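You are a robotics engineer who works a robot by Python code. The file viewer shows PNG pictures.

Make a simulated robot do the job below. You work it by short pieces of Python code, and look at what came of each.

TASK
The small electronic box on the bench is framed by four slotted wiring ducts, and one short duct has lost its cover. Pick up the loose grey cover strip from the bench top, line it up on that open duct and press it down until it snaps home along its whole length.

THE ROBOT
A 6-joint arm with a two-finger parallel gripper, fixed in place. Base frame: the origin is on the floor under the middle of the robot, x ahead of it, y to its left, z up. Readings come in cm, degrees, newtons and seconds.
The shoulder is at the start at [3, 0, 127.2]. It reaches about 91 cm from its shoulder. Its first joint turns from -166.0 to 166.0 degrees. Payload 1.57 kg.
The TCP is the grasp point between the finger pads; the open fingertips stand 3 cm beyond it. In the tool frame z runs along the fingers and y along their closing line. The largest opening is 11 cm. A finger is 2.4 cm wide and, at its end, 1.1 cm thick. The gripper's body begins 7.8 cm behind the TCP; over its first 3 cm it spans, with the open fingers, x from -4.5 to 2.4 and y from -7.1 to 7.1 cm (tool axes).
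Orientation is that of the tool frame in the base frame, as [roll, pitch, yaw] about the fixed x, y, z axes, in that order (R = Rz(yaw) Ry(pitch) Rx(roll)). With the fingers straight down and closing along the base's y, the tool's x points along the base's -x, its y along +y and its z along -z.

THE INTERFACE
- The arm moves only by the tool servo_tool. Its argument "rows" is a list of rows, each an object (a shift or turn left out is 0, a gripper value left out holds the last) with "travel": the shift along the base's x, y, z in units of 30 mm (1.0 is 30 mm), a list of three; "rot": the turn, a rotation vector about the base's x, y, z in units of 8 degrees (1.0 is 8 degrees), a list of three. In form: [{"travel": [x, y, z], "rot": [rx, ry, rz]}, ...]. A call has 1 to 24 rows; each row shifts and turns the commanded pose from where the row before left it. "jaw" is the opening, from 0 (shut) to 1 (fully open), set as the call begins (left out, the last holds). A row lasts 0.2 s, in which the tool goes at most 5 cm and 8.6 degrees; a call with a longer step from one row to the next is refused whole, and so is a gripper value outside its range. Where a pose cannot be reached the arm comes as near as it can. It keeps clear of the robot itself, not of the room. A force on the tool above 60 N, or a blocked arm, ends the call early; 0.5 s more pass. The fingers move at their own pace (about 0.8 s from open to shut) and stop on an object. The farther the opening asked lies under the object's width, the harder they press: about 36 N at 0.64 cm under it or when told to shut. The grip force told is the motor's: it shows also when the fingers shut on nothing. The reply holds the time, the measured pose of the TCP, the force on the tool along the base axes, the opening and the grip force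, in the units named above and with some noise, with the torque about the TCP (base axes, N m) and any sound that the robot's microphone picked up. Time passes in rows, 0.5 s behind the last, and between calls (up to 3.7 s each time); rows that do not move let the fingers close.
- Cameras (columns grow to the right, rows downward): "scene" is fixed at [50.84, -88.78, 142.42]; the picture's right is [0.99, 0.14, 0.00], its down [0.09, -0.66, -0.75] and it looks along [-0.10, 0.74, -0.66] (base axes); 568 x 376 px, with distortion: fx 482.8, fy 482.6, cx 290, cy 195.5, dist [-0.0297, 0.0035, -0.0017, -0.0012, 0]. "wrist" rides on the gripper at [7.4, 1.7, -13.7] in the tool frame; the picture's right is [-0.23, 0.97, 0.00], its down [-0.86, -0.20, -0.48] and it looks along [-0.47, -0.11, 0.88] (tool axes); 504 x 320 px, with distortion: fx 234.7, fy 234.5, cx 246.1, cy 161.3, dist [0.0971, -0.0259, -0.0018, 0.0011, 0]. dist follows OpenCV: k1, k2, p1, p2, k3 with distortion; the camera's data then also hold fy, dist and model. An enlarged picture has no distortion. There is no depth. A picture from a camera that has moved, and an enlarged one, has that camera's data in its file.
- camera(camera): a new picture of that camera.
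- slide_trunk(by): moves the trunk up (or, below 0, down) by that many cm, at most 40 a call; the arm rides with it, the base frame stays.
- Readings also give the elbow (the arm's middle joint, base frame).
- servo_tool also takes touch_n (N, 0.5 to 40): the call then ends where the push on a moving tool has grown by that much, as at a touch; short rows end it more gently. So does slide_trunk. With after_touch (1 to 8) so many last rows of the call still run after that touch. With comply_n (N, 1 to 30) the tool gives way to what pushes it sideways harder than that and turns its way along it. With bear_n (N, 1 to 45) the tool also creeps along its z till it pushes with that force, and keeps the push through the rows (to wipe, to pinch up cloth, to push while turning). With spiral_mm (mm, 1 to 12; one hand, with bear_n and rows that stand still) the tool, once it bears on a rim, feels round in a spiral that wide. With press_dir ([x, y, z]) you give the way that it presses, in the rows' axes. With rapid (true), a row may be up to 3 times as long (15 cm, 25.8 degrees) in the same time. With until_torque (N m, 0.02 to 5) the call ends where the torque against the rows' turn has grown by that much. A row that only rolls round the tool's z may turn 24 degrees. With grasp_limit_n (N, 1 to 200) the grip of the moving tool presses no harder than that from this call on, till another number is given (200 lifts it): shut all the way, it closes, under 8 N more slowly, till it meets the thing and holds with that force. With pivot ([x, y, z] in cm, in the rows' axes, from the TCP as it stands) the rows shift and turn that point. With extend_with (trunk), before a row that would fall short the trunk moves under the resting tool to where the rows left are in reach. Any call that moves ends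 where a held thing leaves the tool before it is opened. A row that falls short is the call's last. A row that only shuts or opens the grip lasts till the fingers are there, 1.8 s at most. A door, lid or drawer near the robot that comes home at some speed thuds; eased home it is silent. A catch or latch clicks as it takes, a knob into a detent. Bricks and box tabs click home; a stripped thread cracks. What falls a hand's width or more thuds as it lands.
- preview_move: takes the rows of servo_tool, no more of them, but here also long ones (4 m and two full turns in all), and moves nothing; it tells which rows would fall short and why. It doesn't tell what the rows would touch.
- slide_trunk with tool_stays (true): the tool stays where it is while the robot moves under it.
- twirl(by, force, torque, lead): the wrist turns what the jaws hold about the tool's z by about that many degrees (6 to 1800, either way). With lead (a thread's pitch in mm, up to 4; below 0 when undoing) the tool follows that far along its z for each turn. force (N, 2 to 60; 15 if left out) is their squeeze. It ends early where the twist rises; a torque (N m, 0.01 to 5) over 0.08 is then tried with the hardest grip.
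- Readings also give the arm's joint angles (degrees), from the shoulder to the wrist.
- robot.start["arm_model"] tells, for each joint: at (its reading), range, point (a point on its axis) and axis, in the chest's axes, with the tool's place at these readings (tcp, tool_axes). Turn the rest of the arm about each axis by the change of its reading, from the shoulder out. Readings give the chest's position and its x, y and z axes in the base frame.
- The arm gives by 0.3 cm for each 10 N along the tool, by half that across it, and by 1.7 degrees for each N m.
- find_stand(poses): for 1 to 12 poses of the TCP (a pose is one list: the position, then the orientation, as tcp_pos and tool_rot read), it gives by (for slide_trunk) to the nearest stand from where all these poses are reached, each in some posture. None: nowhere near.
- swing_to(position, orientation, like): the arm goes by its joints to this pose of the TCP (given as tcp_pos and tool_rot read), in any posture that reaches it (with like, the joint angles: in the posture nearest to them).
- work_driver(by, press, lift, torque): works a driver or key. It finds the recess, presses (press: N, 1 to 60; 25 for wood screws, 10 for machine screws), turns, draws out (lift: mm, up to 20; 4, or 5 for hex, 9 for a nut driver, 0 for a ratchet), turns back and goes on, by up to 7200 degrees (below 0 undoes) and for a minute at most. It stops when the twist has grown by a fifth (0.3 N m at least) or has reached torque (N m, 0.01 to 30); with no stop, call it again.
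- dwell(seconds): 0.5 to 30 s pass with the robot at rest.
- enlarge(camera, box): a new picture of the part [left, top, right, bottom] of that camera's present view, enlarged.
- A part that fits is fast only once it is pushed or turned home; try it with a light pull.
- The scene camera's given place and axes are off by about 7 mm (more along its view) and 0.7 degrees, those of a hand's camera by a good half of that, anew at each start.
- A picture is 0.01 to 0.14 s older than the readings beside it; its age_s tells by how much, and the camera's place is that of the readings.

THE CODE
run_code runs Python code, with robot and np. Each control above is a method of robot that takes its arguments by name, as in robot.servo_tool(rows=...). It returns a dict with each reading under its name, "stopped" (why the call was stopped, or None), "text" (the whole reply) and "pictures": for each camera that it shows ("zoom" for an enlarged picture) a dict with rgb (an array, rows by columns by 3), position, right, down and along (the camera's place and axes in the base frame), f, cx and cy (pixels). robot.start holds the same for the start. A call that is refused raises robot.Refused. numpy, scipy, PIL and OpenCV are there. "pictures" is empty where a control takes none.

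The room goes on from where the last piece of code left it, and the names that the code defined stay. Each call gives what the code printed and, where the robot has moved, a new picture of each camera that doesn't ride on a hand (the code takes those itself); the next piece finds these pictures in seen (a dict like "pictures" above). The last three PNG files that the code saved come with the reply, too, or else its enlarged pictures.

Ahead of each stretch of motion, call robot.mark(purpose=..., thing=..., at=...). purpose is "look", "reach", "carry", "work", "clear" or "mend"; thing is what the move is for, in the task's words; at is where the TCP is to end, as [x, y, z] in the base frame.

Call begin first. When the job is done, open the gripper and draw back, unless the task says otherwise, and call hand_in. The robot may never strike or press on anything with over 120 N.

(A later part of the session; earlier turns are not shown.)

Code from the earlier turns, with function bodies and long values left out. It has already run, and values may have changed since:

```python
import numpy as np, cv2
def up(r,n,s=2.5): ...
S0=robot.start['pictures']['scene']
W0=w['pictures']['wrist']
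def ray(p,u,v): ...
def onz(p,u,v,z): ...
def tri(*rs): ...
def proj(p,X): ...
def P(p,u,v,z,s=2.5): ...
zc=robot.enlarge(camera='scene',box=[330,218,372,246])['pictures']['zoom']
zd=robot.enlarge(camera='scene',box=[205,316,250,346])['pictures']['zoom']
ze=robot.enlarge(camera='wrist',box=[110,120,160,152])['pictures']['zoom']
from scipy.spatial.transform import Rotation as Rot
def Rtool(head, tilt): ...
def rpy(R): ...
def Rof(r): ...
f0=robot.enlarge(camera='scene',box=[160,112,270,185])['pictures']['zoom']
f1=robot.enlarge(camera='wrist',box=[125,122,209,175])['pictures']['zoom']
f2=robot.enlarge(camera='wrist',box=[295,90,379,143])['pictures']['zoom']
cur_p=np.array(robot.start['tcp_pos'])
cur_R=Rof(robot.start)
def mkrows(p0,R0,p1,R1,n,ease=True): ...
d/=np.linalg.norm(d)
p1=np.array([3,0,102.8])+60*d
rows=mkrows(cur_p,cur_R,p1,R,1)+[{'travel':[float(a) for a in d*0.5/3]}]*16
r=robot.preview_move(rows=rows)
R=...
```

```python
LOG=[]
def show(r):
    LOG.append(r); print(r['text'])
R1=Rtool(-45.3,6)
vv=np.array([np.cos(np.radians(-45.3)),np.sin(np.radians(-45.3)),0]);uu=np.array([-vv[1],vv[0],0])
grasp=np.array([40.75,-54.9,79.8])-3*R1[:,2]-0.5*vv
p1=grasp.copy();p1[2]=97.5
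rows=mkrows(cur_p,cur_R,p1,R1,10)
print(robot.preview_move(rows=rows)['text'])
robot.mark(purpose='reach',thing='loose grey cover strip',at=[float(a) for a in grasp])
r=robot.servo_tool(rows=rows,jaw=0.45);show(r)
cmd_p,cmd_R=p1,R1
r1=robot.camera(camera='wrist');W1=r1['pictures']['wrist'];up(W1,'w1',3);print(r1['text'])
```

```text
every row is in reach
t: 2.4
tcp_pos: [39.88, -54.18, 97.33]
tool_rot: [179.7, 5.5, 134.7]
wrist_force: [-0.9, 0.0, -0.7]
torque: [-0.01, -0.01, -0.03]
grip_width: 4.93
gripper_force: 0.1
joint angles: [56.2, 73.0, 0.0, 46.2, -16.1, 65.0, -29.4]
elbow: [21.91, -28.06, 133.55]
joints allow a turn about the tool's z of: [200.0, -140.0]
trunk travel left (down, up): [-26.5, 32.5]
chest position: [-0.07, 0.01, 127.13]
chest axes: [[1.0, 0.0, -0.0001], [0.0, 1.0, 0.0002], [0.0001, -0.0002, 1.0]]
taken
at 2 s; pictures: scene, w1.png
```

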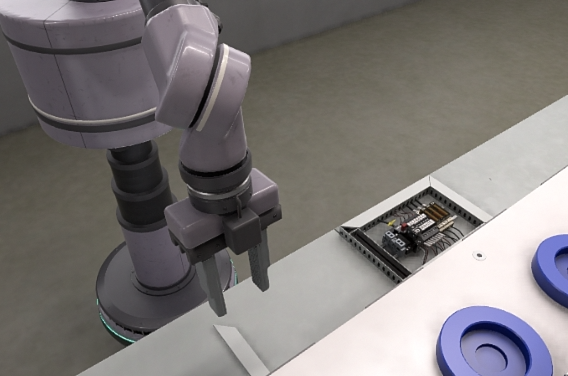

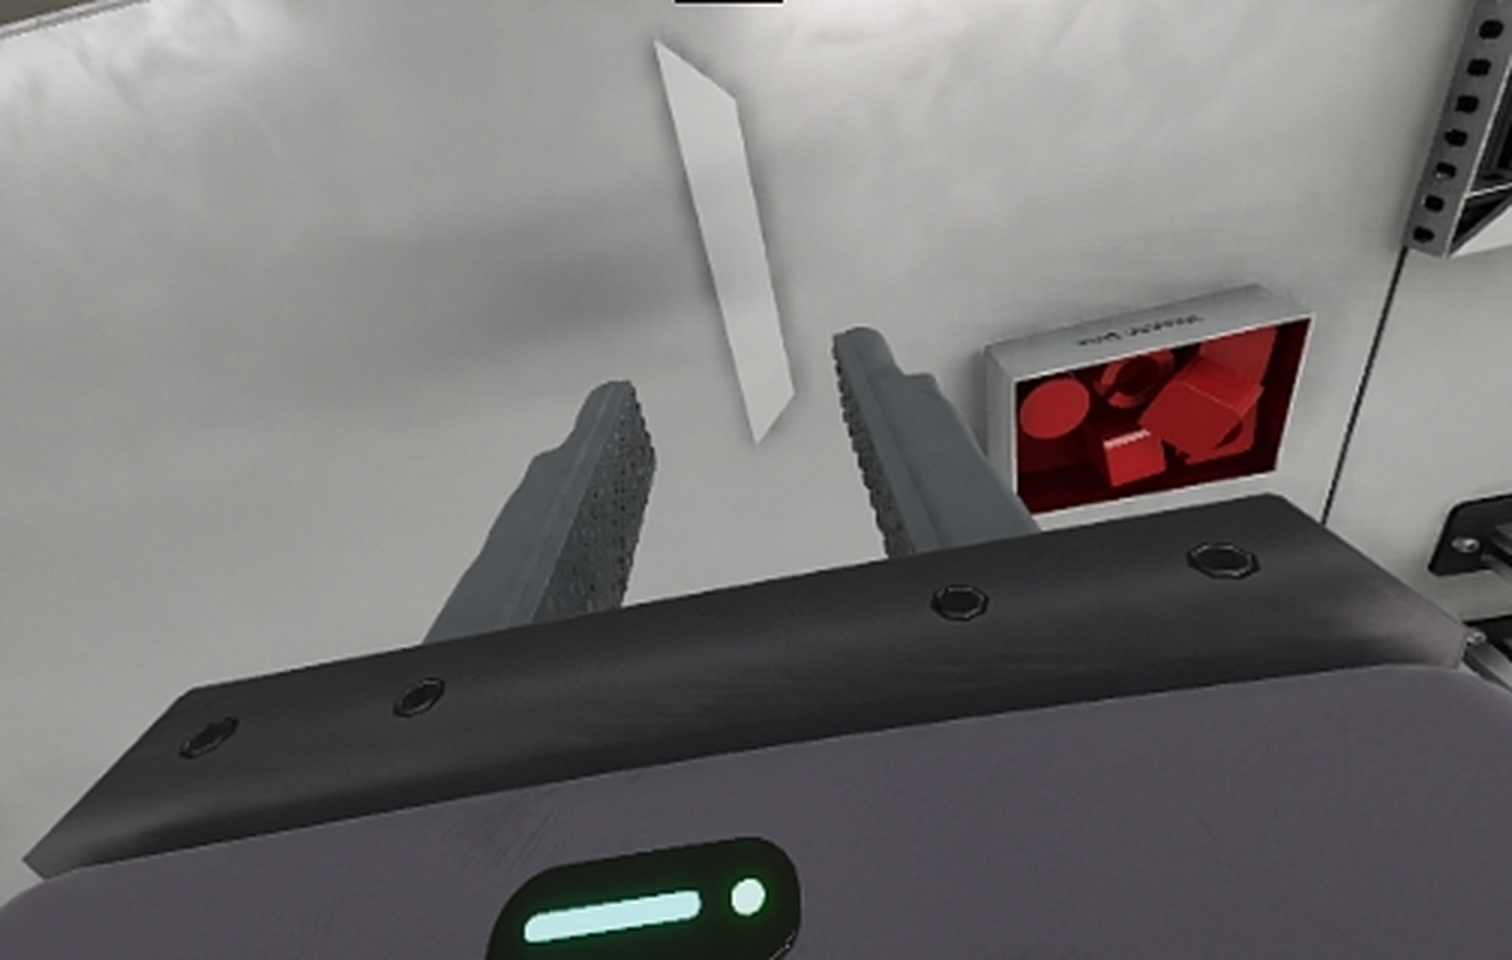

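```python
def zoom(cam,c,k=6,name=None,s=2.5):
    Wd,Hh=(568,376) if cam=='scene' else (504,320)
    w_,h_=Wd/k,Hh/k
    l=min(max(c[0]-w_/2,0),Wd-w_);t=min(max(c[1]-h_/2,0),Hh-h_)
    p=robot.enlarge(camera=cam,box=[int(round(l)),int(round(t)),int(round(l+w_)),int(round(t+h_))])['pictures']['zoom']
    if name: up(p,name,s)
    return p
print({k:v for k,v in W1.items() if k!='rgb'}); print(r1.keys())
a1=zoom('wrist',(232,28),6,'a1');b1=zoom('wrist',(258,135),6,'b1');c1=zoom('scene',(240,305),6,'c1')
print({k:v for k,v in a1.items() if k!='rgb'})
```

```text
{'position': array([ 35.12, -46.99, 110.16]), 'right': array([0.85, 0.52, 0.03]), 'down': array([ 0.42, -0.71,  0.56]), 'along': array([ 0.31, -0.47, -0.83]), 'f': 234.7, 'cx': 246.1, 'cy': 161.3, 'fy': 234.5, 'dist': array([ 0.1 , -0.03, -0.  ,  0.  ,  0.  ]), 'model': 'radial', 'age_s': 0.023}
dict_keys(['stopped', 'text', 'taken', 'pictures'])
{'position': array([ 35.12, -46.99, 110.16]), 'right': array([0.85, 0.52, 0.03]), 'down': array([ 0.42, -0.71,  0.56]), 'along': array([ 0.31, -0.47, -0.83]), 'f': 1439.7, 'cx': 336.5, 'cy': 950.6, 'age_s': 0.023}
at 2 s; pictures: a1.png, b1.png, c1.png
```

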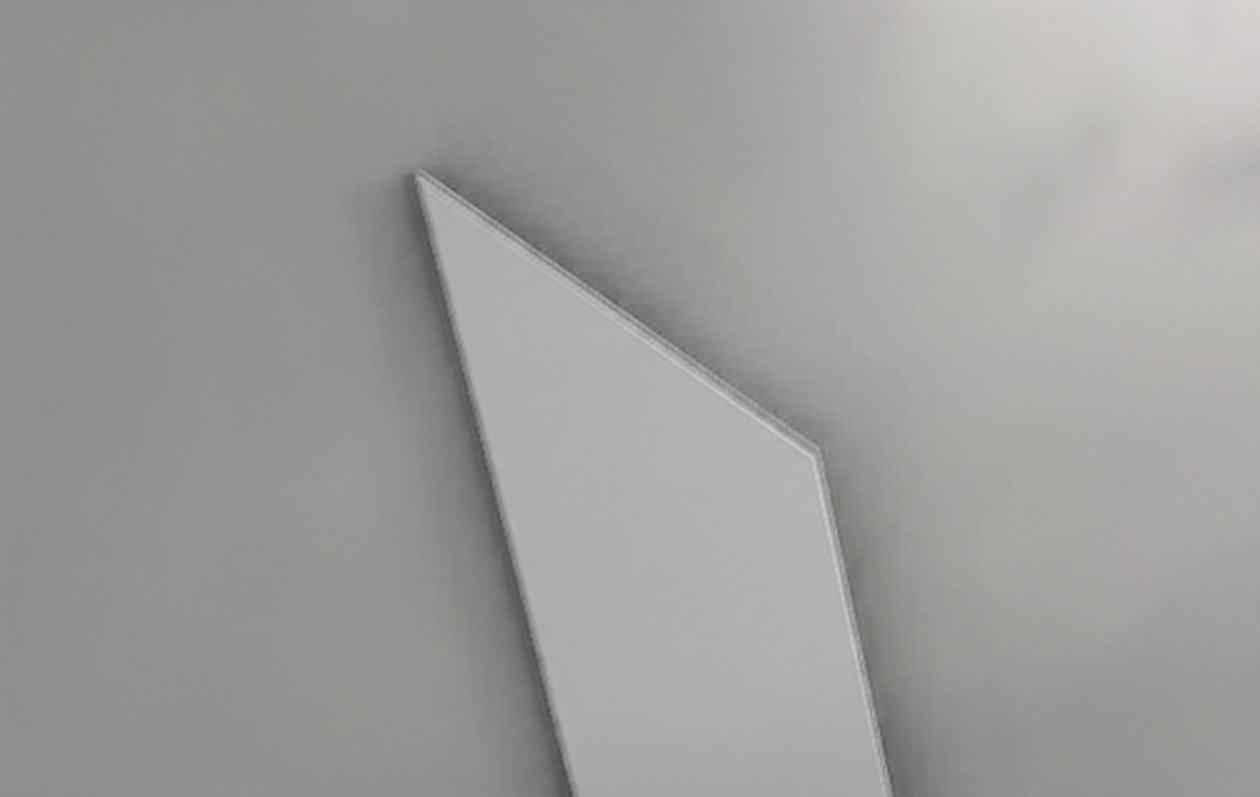

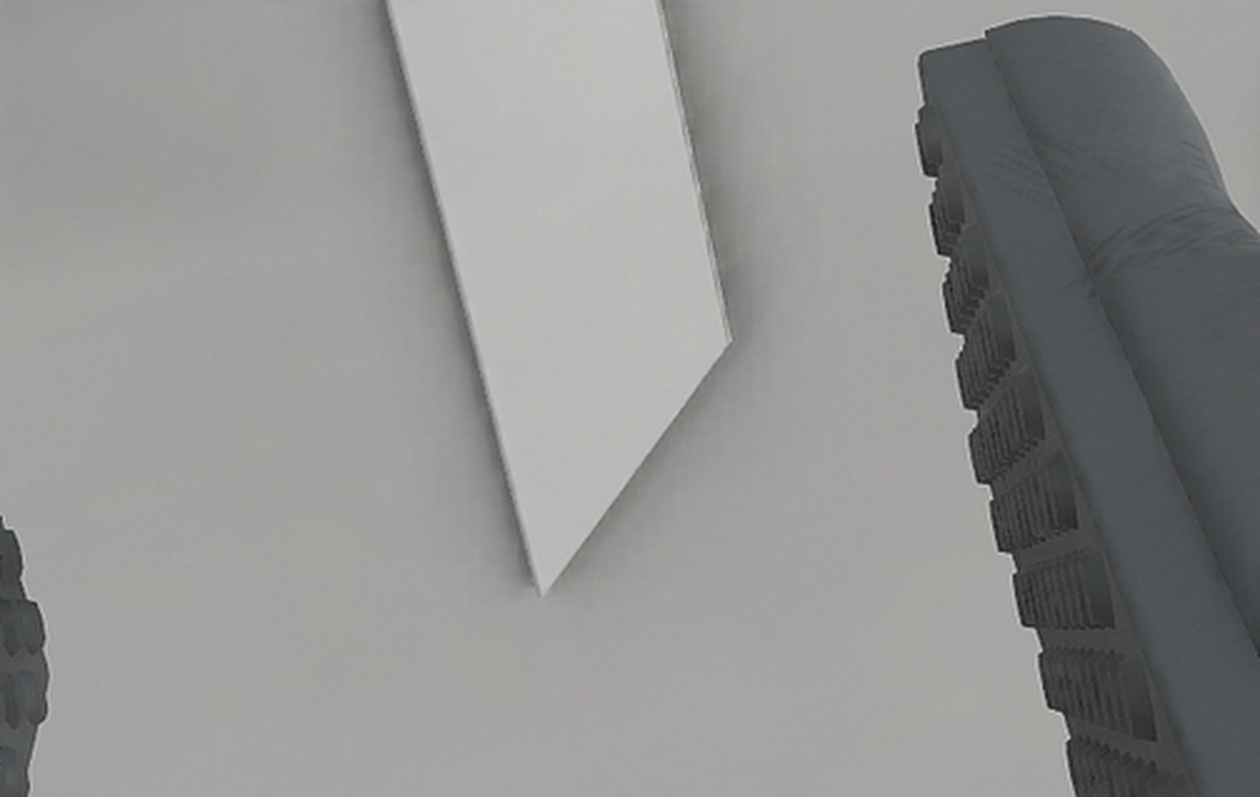

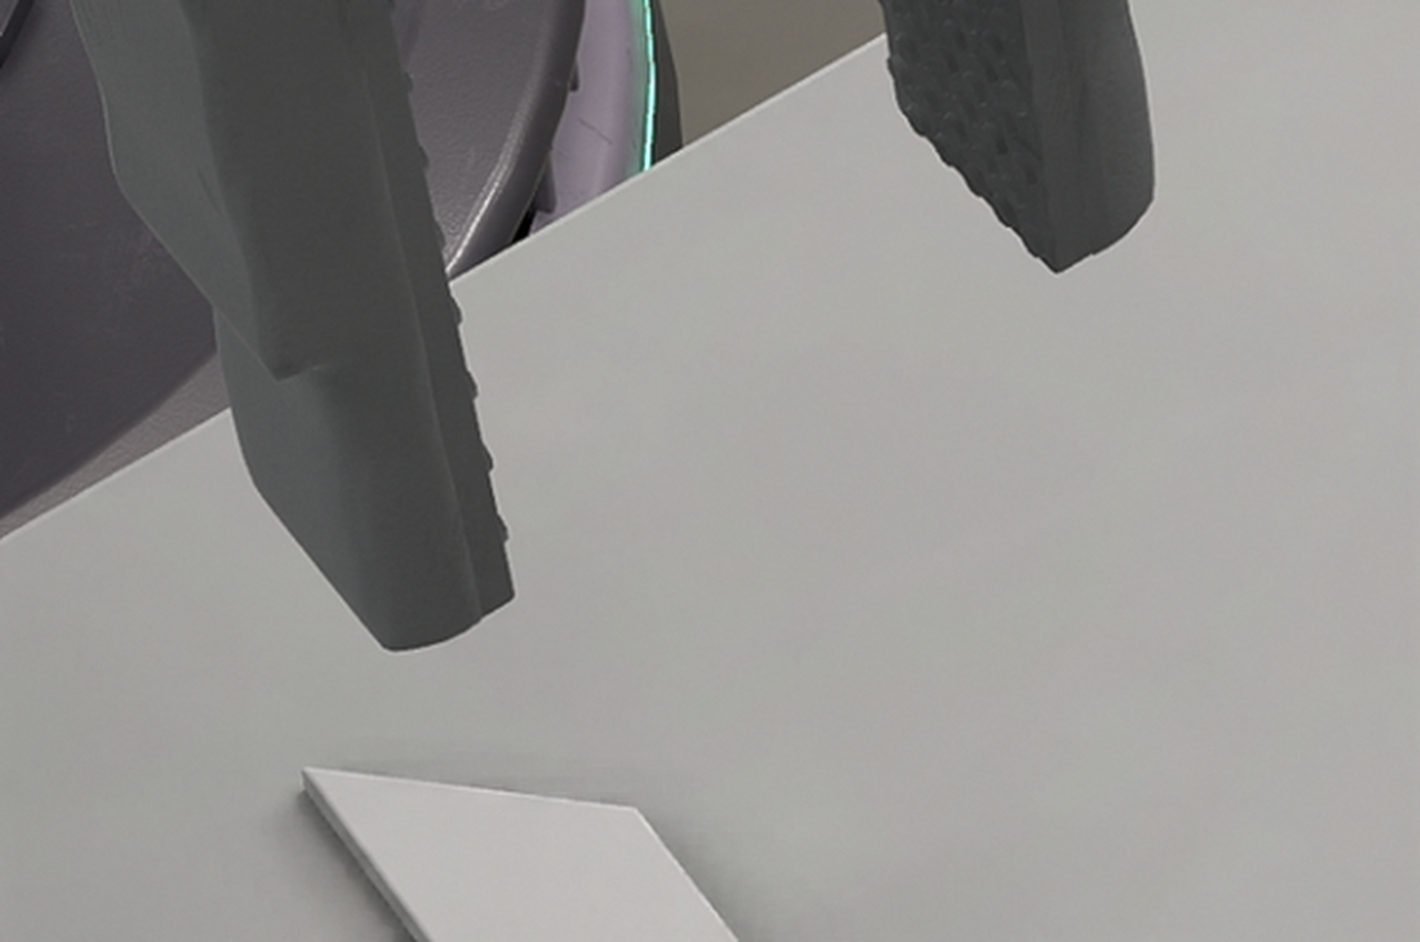

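```python
d1=zoom('wrist',(215,145),6,'d1');e1=zoom('wrist',(480,66),6,'e1');g1=zoom('scene',(400,275),10,'g1')
```

```text
at 2 s; pictures: d1.png, e1.png, g1.png
```

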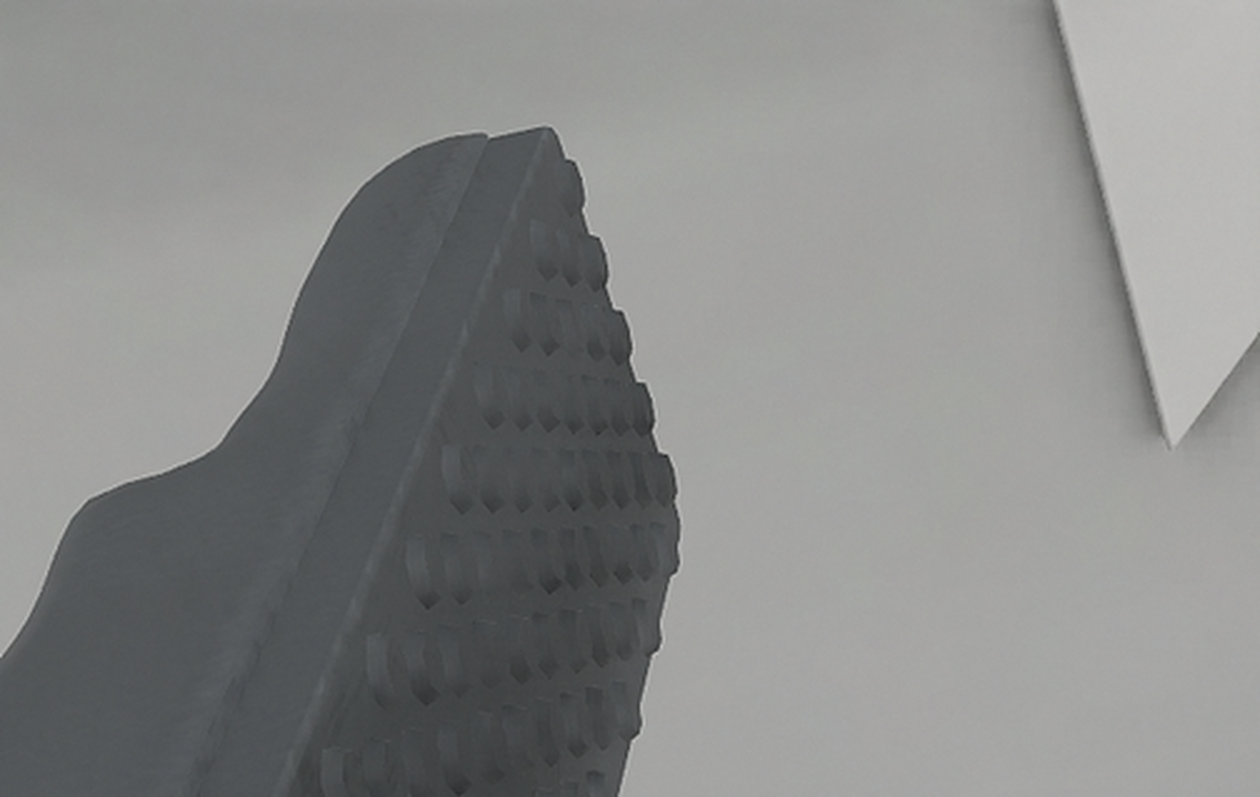

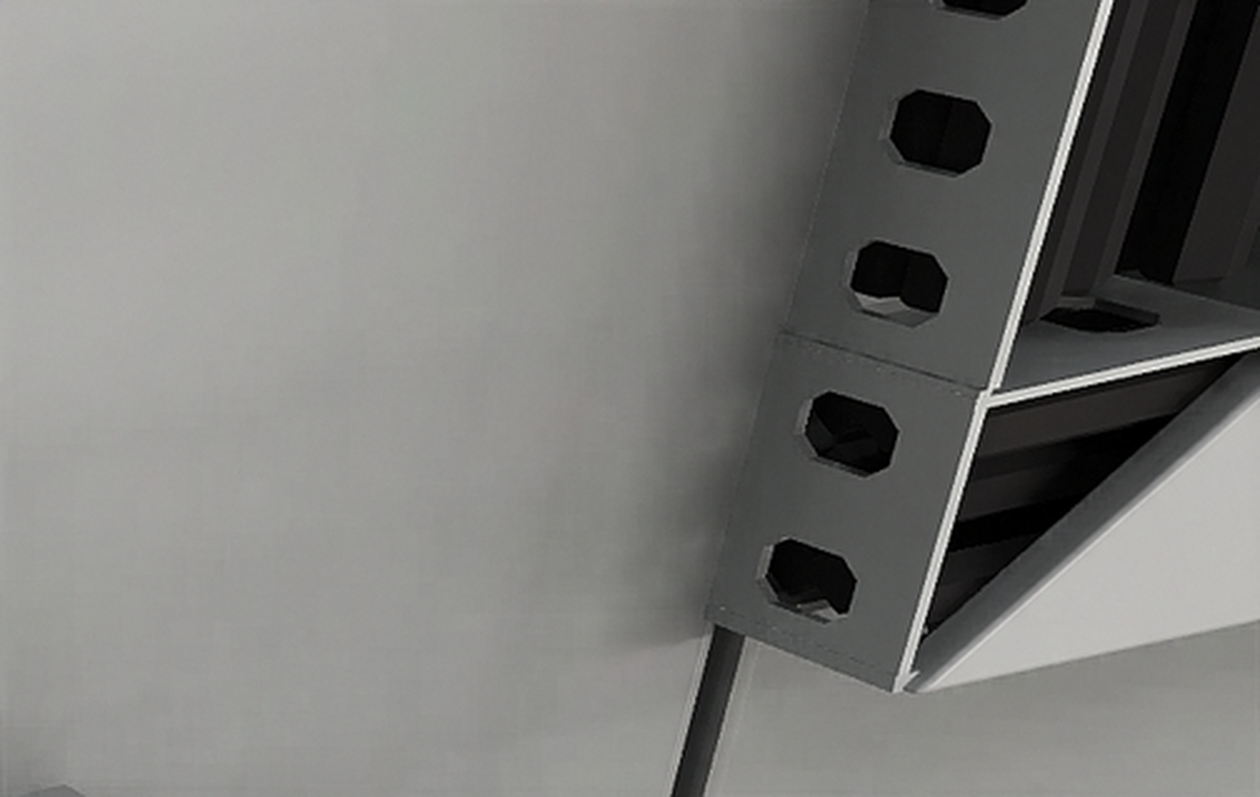

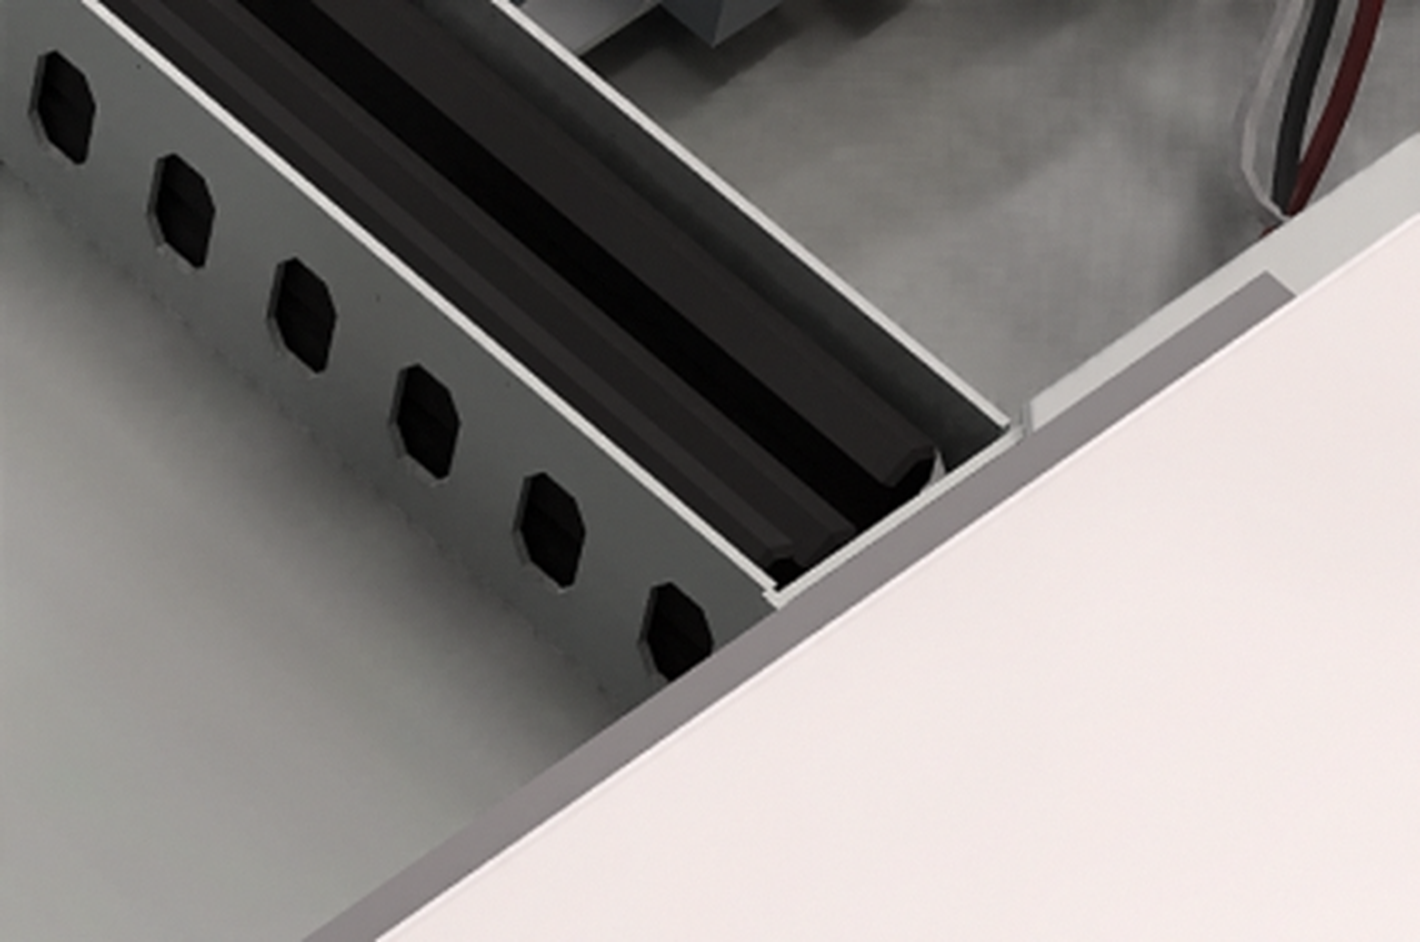

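```python
np.set_printoptions(precision=3,suppress=True)
def camR(p):
    M=np.stack([p['right'],p['down'],p['along']],1);U,_,Vt=np.linalg.svd(M);return U@Vt
for rd,p in ((robot.start,W0),(LOG[0],W1)):
    Rt=Rof(rd);print(Rt.T@(p['position']-np.array(rd['tcp_pos'])));print(Rt.T@camR(p))
Rt=Rof(robot.start);MT=Rt.T@(W0['position']-np.array(robot.start['tcp_pos']));MR=Rt.T@camR(W0)
def toolpose(p):
    R=camR(p)@MR.T;return p['position']-R@MT,R
print(toolpose(W1)[0],rpy(toolpose(W1)[1]))
from scipy.optimize import least_squares
def nrm(p,u,v,s=2.5):
    u=(u+.5)/s-.5;v=(v+.5)/s-.5
    o,d=ray(p,u,v);c=camR(p).T@d;return c[:2]/c[2]
POSE={0:toolpose(W0),1:toolpose(W1)};OPEN={0:11.0,1:4.93}
# obs: (cam, pose idx, point name, xy)
OBS=[]
def ob(cam,k,name,p,u,v,s=2.5,w=1): OBS.append((cam,k,name,nrm(p,u,v,s),w))
ob('w',0,'s1',ze,610,146);ob('w',0,'s2',ze,835,620)
ob('s',0,'s1',zd,262,270);ob('s',0,'s2',zd,946,354)
ob('w',1,'s1',a1,417,175);ob('w',1,'s2',a1,816,458);ob('w',1,'s3',b1,730,342);ob('w',1,'s4',b1,541,597)
# finger pad corners: F(sx,sy)
ob('w',0,('F',1,-1),f1,683,193);ob('w',0,('F',-1,-1),f1,845,594)
ob('w',0,('F',1,1),f2,401,174);ob('w',0,('F',-1,1),f2,432,628,w=.3)
ob('w',1,('F',1,-1),d1,551,126);ob('w',1,('F',1,1),b1,918,52)
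ob('s',0,('F',1,1),f0,762,234);ob('s',0,('F',-1,1),f0,949,248)
ob('s',1,('F',-1,-1),c1,515,598);ob('s',1,('F',-1,1),c1,1056,273)
ob('w',1,'D',e1,984,394);ob('s',1,'D',g1,764,595)
ob('w',1,'h1',e1,897,283);ob('s',1,'h1',g1,675,642,w=.5)
ob('w',1,'h2',e1,938,133);ob('s',1,'h2',g1,549,531)
SP,SR=S0['position'],camR(S0)
def cams(x,cam,k,dk=None):
    if cam=='s': return SP+SR@x[0:3],SR@Rot.from_rotvec(x[3:6],degrees=True).as_matrix()
    tp,tR=tpose(k,dk)
    return tp+tR@(MT+x[6:9]),tR@MR@Rot.from_rotvec(x[9:12],degrees=True).as_matrix()
def tpose(k,dk=None):
    tp,tR=POSE[k]
    if dk is not None and k in dk: tp=tp+dk[k][:3];tR=Rot.from_rotvec(dk[k][3:],degrees=True).as_matrix()@tR
    return tp,tR
INIT={'s1':[33.8,-49.6,80],'s2':[37,-49.6,80],'s3':[46,-58,80],'s4':[46,-62,80]}
def extra(P,x): return [(P['s3'][2]-P['s1'][2])/.01,(P['s4'][2]-P['s1'][2])/.01,(P['s2'][2]-P['s1'][2])/.01]
def BA(verbose=True):
    names=sorted({o[2] for o in OBS if isinstance(o[2],str)});ks=sorted(POSE)
    def unpack(x):
        P={n:x[15+3*i:18+3*i] for i,n in enumerate(names)};b=15+3*len(names)
        dk={k:x[b+6*i:b+6*i+6] for i,k in enumerate(ks)};return P,dk
    def res(x):
        P,dk=unpack(x);out=[]
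        C={}
        for cam,k,n,xy,w in OBS:
            if (cam,k) not in C: C[cam,k]=cams(x,cam,k,dk)+tpose(k,dk)
            o,R,tp,tR=C[cam,k]
            if isinstance(n,str): X=P[n] if n[0]!='T' else tp+tR@P[n]
            else: X=tp+tR@np.array([n[1]*(1.2+x[12]),n[2]*(OPEN[k]/2+x[13]),3+x[14]])
            c=R.T@(X-o);sig=(0.0008 if cam=='w' else 0.0004)/w
            out+=list((c[:2]/c[2]-xy)/sig)
        out+=list(x[:15]/np.array([.45,.45,.8,.45,.45,.45,.25,.25,.25,.25,.25,.25,.1,.06,.05]))
        for k in ks: out+=list(dk[k]/np.array([.02]*3+[.04]*3))
        return np.array(out+extra(P,x))
    x0=np.concatenate([np.zeros(15)]+[INIT.get(n,[60,-35,81.5]) for n in names]+[np.zeros(6*len(ks))])
    s=least_squares(res,x0);P,dk=unpack(s.x);sd=np.sqrt(np.diag(np.linalg.pinv(s.jac.T@s.jac)));Ps,_=unpack(sd)
    if verbose:
        print('cost',s.cost,'scene',s.x[:6],'wrist',s.x[6:12],'fing',s.x[12:15])
        for i,o in enumerate(OBS):
            if np.abs(s.fun[2*i:2*i+2]).max()>1.5: print('  res',o[:3],s.fun[2*i:2*i+2])
        for n in names: print(n,P[n],Ps[n])
    return s.x,P,dk
X,PT,DK=BA()
def hd(a,b): d=b-a;return round(float(np.linalg.norm(d)),3),round(float(np.degrees(np.arctan2(d[1],d[0]))),2)
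print(hd(PT['s1'],PT['s4']),hd(PT['s2'],PT['s3']),hd(PT['s1'],PT['s2']),hd(PT['s3'],PT['s4']))
print(np.mean([PT[n] for n in ('s1','s2','s3','s4')],0))
```

```text
[  7.18   1.64 -13.55]
[[-0.228 -0.855 -0.466]
 [ 0.974 -0.2   -0.109]
 [-0.    -0.478  0.878]]
[  7.19    1.745 -13.573]
[[-0.227 -0.854 -0.468]
 [ 0.974 -0.199 -0.111]
 [ 0.001 -0.481  0.877]]
[ 39.948 -54.139  97.376] [179.828   5.637 134.72 ]
cost 7.907695682855455 scene [ 0.028 -0.168  0.216 -0.285  0.021 -0.267] wrist [-0.598 -0.124 -0.118 -0.161 -0.022 -0.329] fing [-0.015  0.088  0.001]
D [ 61.985 -38.982  82.149] [0.12  0.08  0.122]
h1 [ 61.604 -38.54   81.036] [0.134 0.087 0.142]
h2 [ 60.806 -37.75   81.039] [0.121 0.087 0.129]
s1 [ 34.17  -49.941  80.439] [0.041 0.032 0.112]
s2 [ 37.509 -49.955  80.44 ] [0.044 0.033 0.112]
s3 [ 46.236 -58.656  80.439] [0.076 0.053 0.113]
s4 [ 46.222 -61.984  80.439] [0.078 0.063 0.113]
(17.039, -44.98) (12.323, -44.92) (3.34, -0.24) (3.328, -90.22)
[ 41.034 -55.134  80.439]
at 2 s; pictures: none, as the robot has not moved
```

```python
robot.mark(purpose='reach',thing='loose grey cover strip',at=[40.6,-54.7,83.2])
r=robot.slide_trunk(by=-11);show(r)
W2=robot.camera(camera='wrist')['pictures']['wrist'];up(W2,'w2',3)
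POSE[2]=toolpose(W2);OPEN[2]=r['grip_width'];print(POSE[2][0],rpy(POSE[2][1]))
def cor(p,cam,k=None):
    q=dict(p)
    if cam=='s': o,R=cams(X,'s',0)
    else:
        tp,tR=toolpose(p);o,R=tp+tR@(MT+X[6:9]),tR@MR@Rot.from_rotvec(X[9:12],degrees=True).as_matrix()
    q['position']=o;q['right'],q['down'],q['along']=R.T;return q
px=proj(cor(W2,'w'),[PT[n] for n in ('s1','s2','s3','s4')]);print(px)
a2=zoom('wrist',px[1],6,'a2');b2=zoom('wrist',(px[2]+px[3])/2,6,'b2')
print(toolpose(b2)[0],rpy(toolpose(b2)[1]))
```

```text
t: 4.3
tcp_pos: [40.06, -54.41, 86.41]
tool_rot: [-179.8, 5.9, 134.8]
wrist_force: [-0.1, 0.1, 0.2]
torque: [0.02, 0.01, 0.01]
grip_width: 4.93
gripper_force: 0.0
joint angles: [56.1, 72.6, 0.0, 46.9, -16.1, 64.1, -28.9]
elbow: [22.04, -27.86, 122.82]
trunk travel left (down, up): [-15.5, 43.5]
chest position: [0.02, -0.02, 116.22]
chest axes: [[1.0, 0.0, 0.0], [0.0, 1.0, 0.0], [0.0, 0.0, 1.0]]
[ 40.014 -54.19   86.498] [-179.944    5.943  134.772]
[[204.749  19.567]
 [246.543  49.5  ]
 [273.517 177.98 ]
 [255.751 198.243]]
[ 40.014 -54.19   86.498] [-179.944    5.943  134.772]
at 4 s; pictures: scene, w2.png, a2.png, b2.png
```

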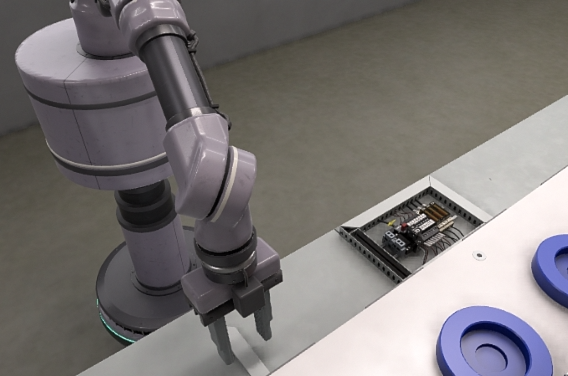

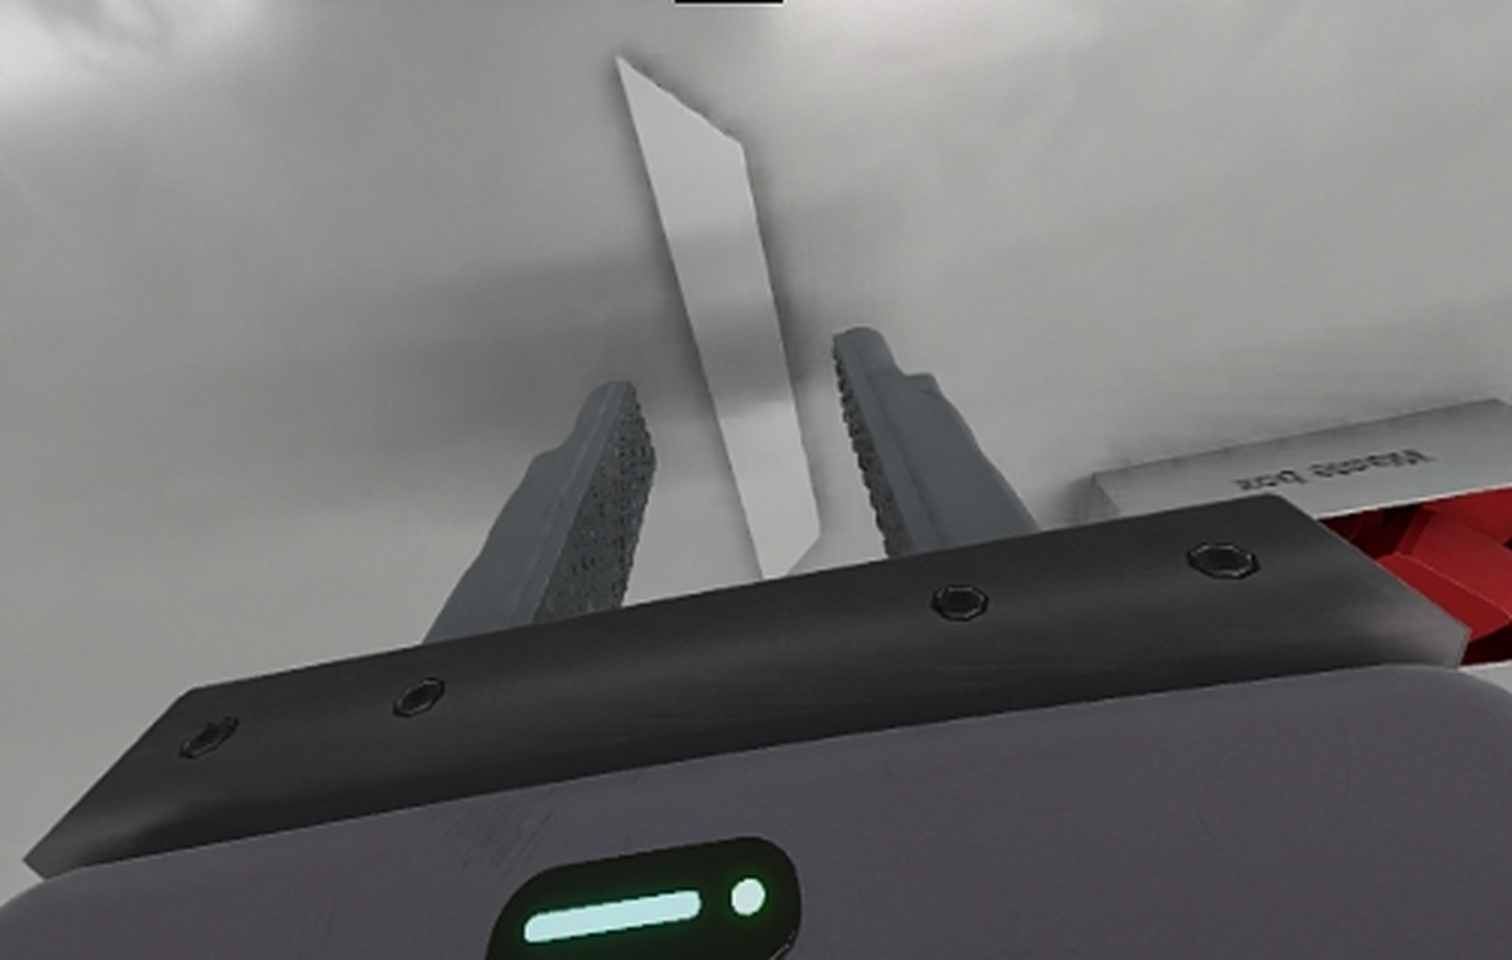

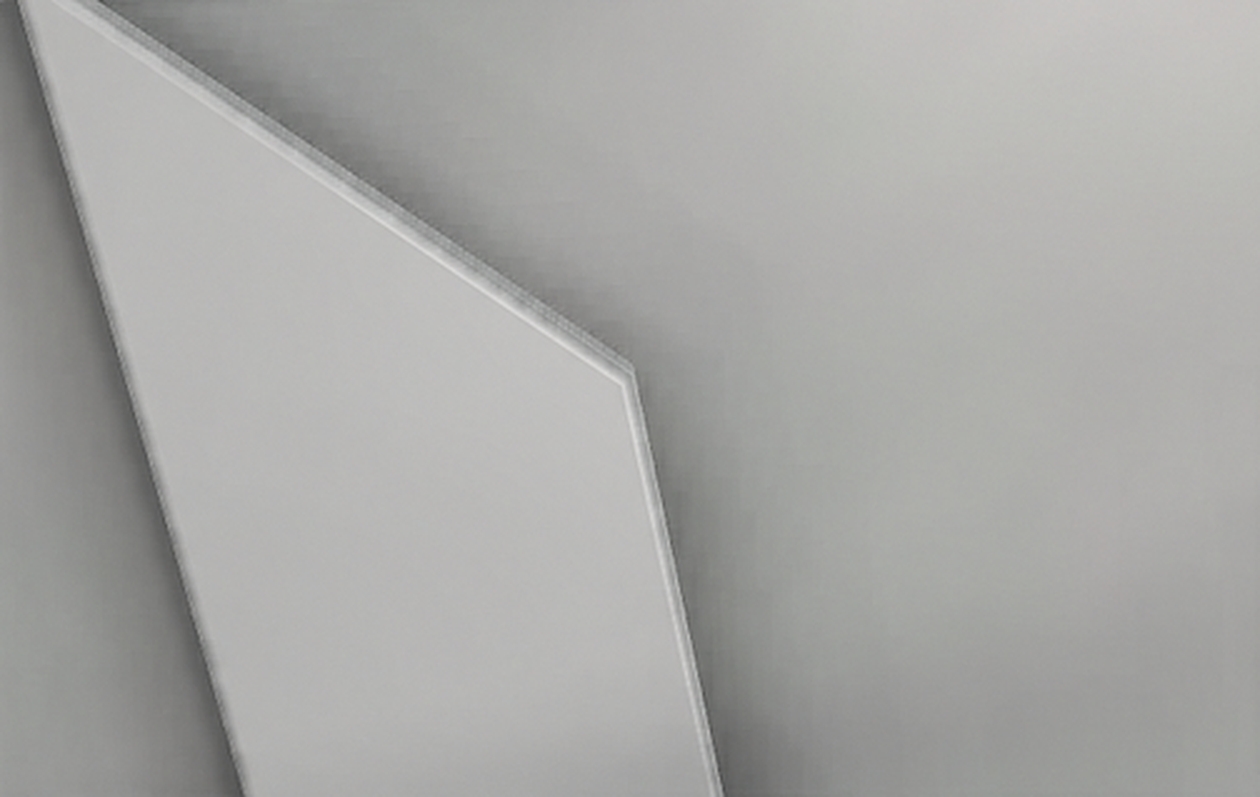

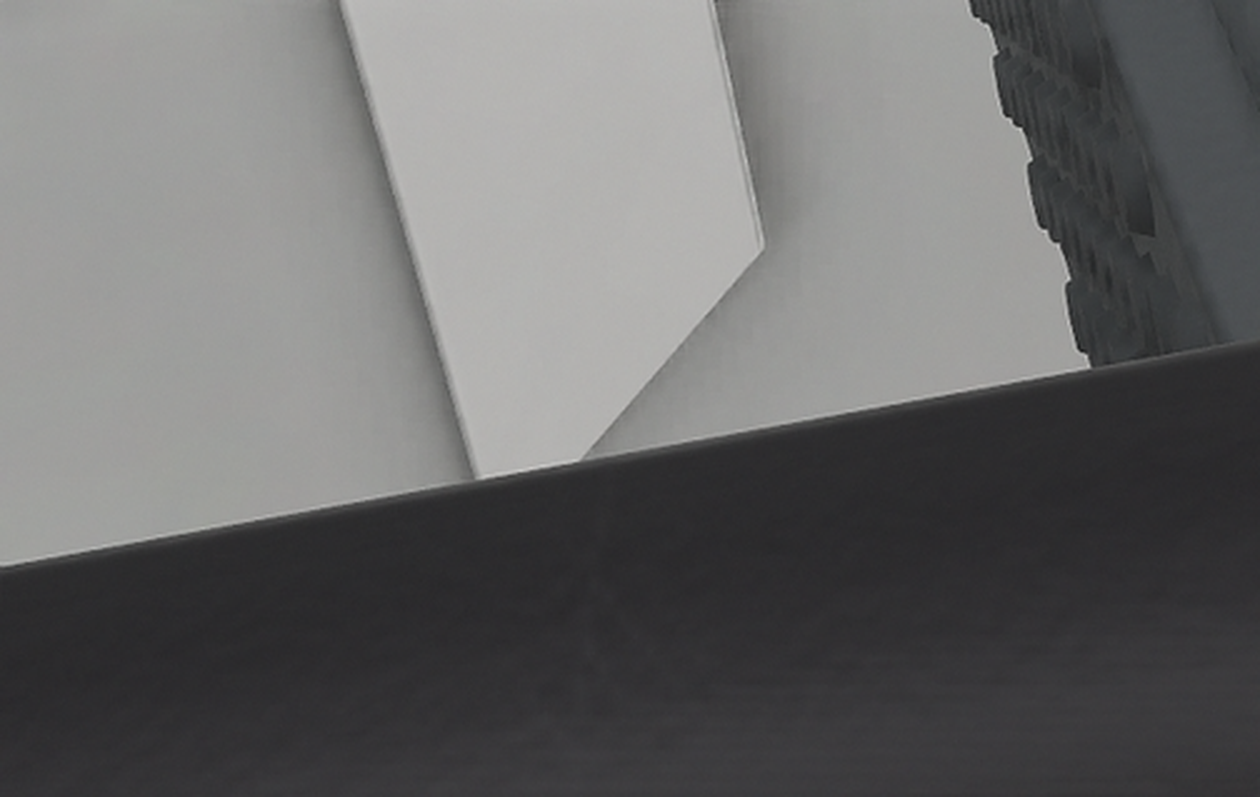

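```python
a2b=zoom('wrist',(225,34),6,'a2b');c2=zoom('scene',(248,340),6,'c2')
print(toolpose(a2b)[0],rpy(toolpose(a2b)[1]))
```

```text
[ 40.014 -54.19   86.498] [-179.944    5.943  134.772]
at 4 s; pictures: a2b.png, c2.png
```

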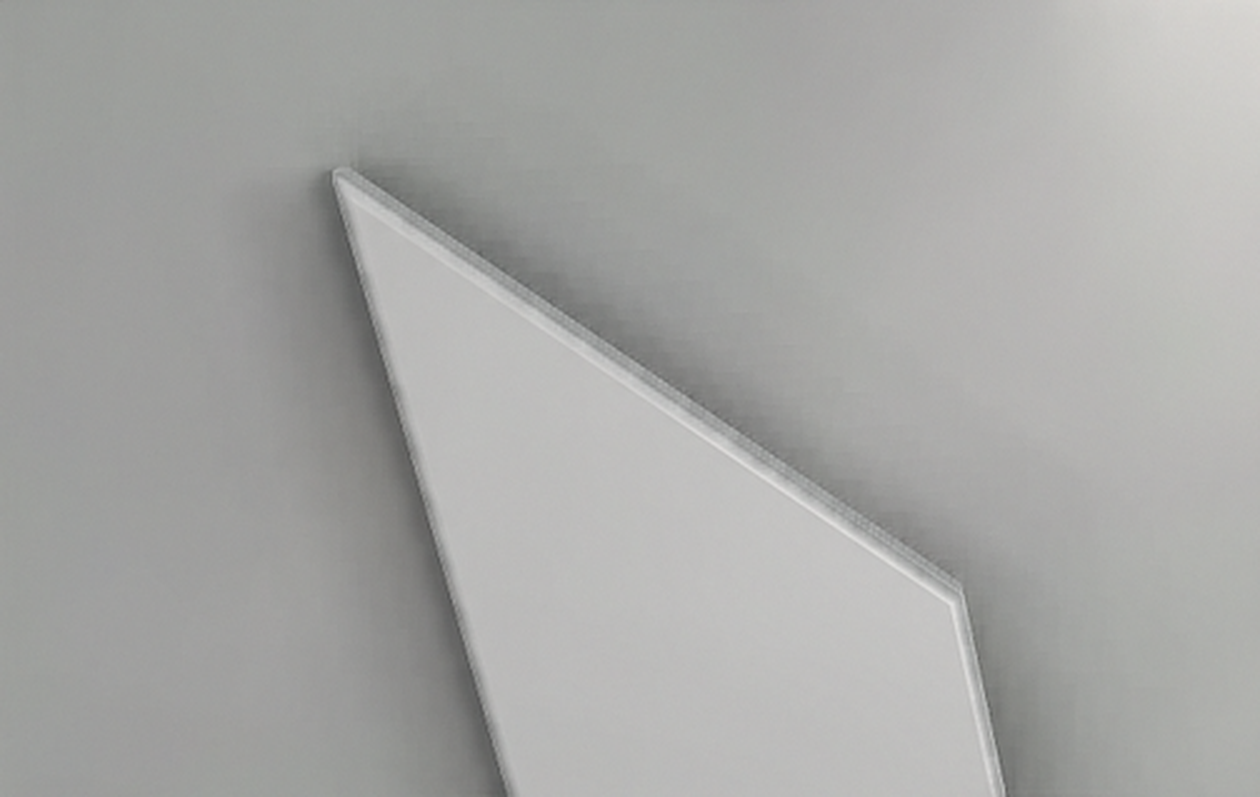

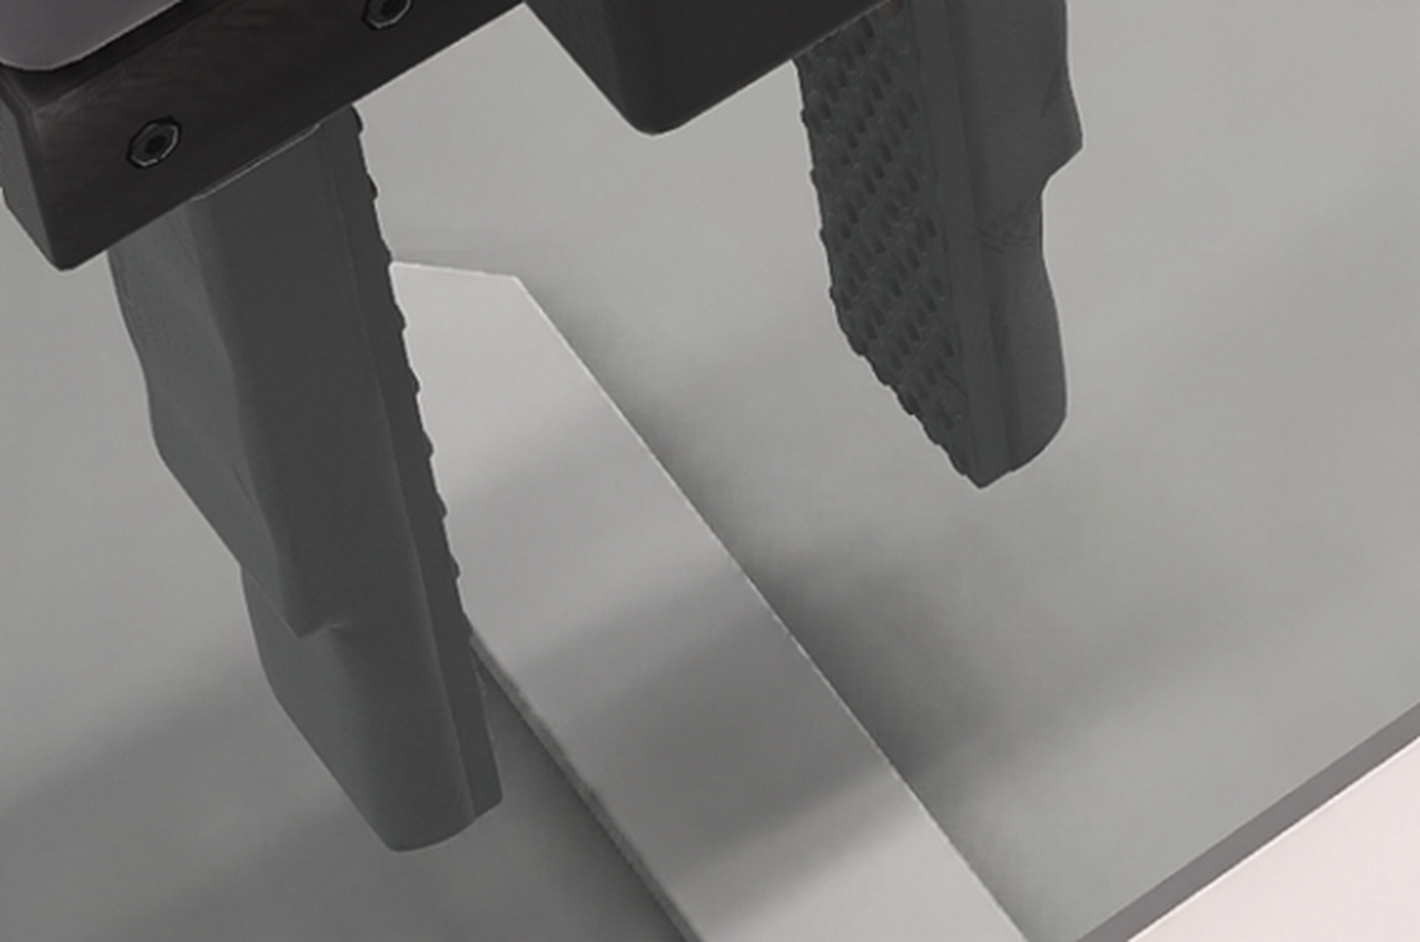

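```python
ob('w',2,'s1',a2b,335,179);ob('w',2,'s2',a2b,958,601);ob('w',2,'s3',b2,762,249)
ob('s',2,('F',-1,-1),c2,502,800);ob('s',2,('F',-1,1),c2,980,489)
X,PT,DK=BA()
print(hd(PT['s1'],PT['s4']),hd(PT['s2'],PT['s3']),hd(PT['s1'],PT['s2']),hd(PT['s3'],PT['s4']))
SC=np.mean([PT[n] for n in ('s1','s2','s3','s4')],0);print(SC,DK)
# thickness
q=cor(zd,'s');o,d=ray(q,(264+.5)/2.5-.5,(315+.5)/2.5-.5)
t=((PT['s1']-o)[:2]@d[:2])/(d[:2]@d[:2]);print('bottom',o+t*d)
q=cor(ze,'w');o,d=ray(q,(856+.5)/2.5-.5,(598+.5)/2.5-.5)
t=((PT['s2']-o)[:2]@d[:2])/(d[:2]@d[:2]);print('bottom',o+t*d)
```

```text
cost 9.633530858463516 scene [ 0.013 -0.111  0.303 -0.231  0.028 -0.292] wrist [-0.62  -0.138 -0.115 -0.097  0.007 -0.328] fing [-0.017  0.085  0.   ]
D [ 61.958 -38.958  82.178] [0.065 0.056 0.093]
h1 [ 61.577 -38.514  81.066] [0.086 0.061 0.114]
h2 [ 60.78  -37.724  81.069] [0.066 0.059 0.097]
s1 [ 34.165 -49.912  80.447] [0.024 0.021 0.068]
s2 [ 37.505 -49.919  80.447] [0.024 0.021 0.068]
s3 [ 46.226 -58.621  80.447] [0.043 0.038 0.069]
s4 [ 46.213 -61.941  80.447] [0.048 0.049 0.069]
(17.025, -44.95) (12.32, -44.94) (3.34, -0.11) (3.32, -90.22)
[ 41.027 -55.098  80.447] {0: array([ 0.012,  0.   ,  0.003, -0.004, -0.017,  0.013]), 1: array([-0.01 ,  0.014, -0.   ,  0.017,  0.016,  0.007]), 2: array([-0.002, -0.015, -0.003, -0.003, -0.003, -0.002])}
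bottom [ 34.144 -49.921  80.067]
bottom [ 37.487 -49.929  80.06 ]
at 4 s; pictures: none, as the robot has not moved
```

```python
HEAD=-44.95
vv=np.array([np.cos(np.radians(HEAD)),np.sin(np.radians(HEAD)),0]);uu=np.array([-vv[1],vv[0],0])
Rg=Rtool(HEAD,6)
g=SC-1.0*vv;g[2]=83.2
p0,R0=POSE[2]
mid=g+[0,0,0.6]
rows=mkrows(p0,R0,mid,Rg,6,ease=False)+mkrows(mid,Rg,g,Rg,4,ease=False)
print(robot.preview_move(rows=rows)['text'],g)
robot.mark(purpose='reach',thing='loose grey cover strip',at=[float(a) for a in g])
r=robot.servo_tool(rows=rows,jaw=0.34,touch_n=3);show(r)
W3=robot.camera(camera='wrist')['pictures']['wrist'];up(W3,'w3',3)
print(toolpose(W3)[0],rpy(toolpose(W3)[1]))
c3=zoom('scene',(248,345),6,'c3');b3=zoom('wrist',(246,135),5,'b3')
```

```text
every row is in reach [ 40.319 -54.392  83.2  ]
t: 7.1
tcp_pos: [40.21, -54.4, 83.12]
tool_rot: [-179.9, 5.9, 134.8]
wrist_force: [0.6, 0.7, 0.1]
torque: [0.0, 0.02, -0.01]
grip_width: 3.73
gripper_force: 0.0
joint angles: [56.0, 77.3, 0.0, 43.0, -15.7, 63.1, -28.5]
elbow: [22.13, -28.54, 120.21]
joints allow a turn about the tool's z of: [200.0, -140.0]
trunk travel left (down, up): [-15.5, 43.5]
chest position: [0.02, -0.02, 116.21]
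chest axes: [[1.0, 0.0, 0.0], [0.0, 1.0, 0.0], [0.0, 0.0, 1.0]]
stopped in row 10: the force on the tool changed by as much as was asked; the commanded pose now lies on the row's line, as far along as the tool got
[ 40.271 -54.408  83.319] [-179.944    6.016  134.817]
at 7 s; pictures: scene, w3.png, c3.png, b3.png
```

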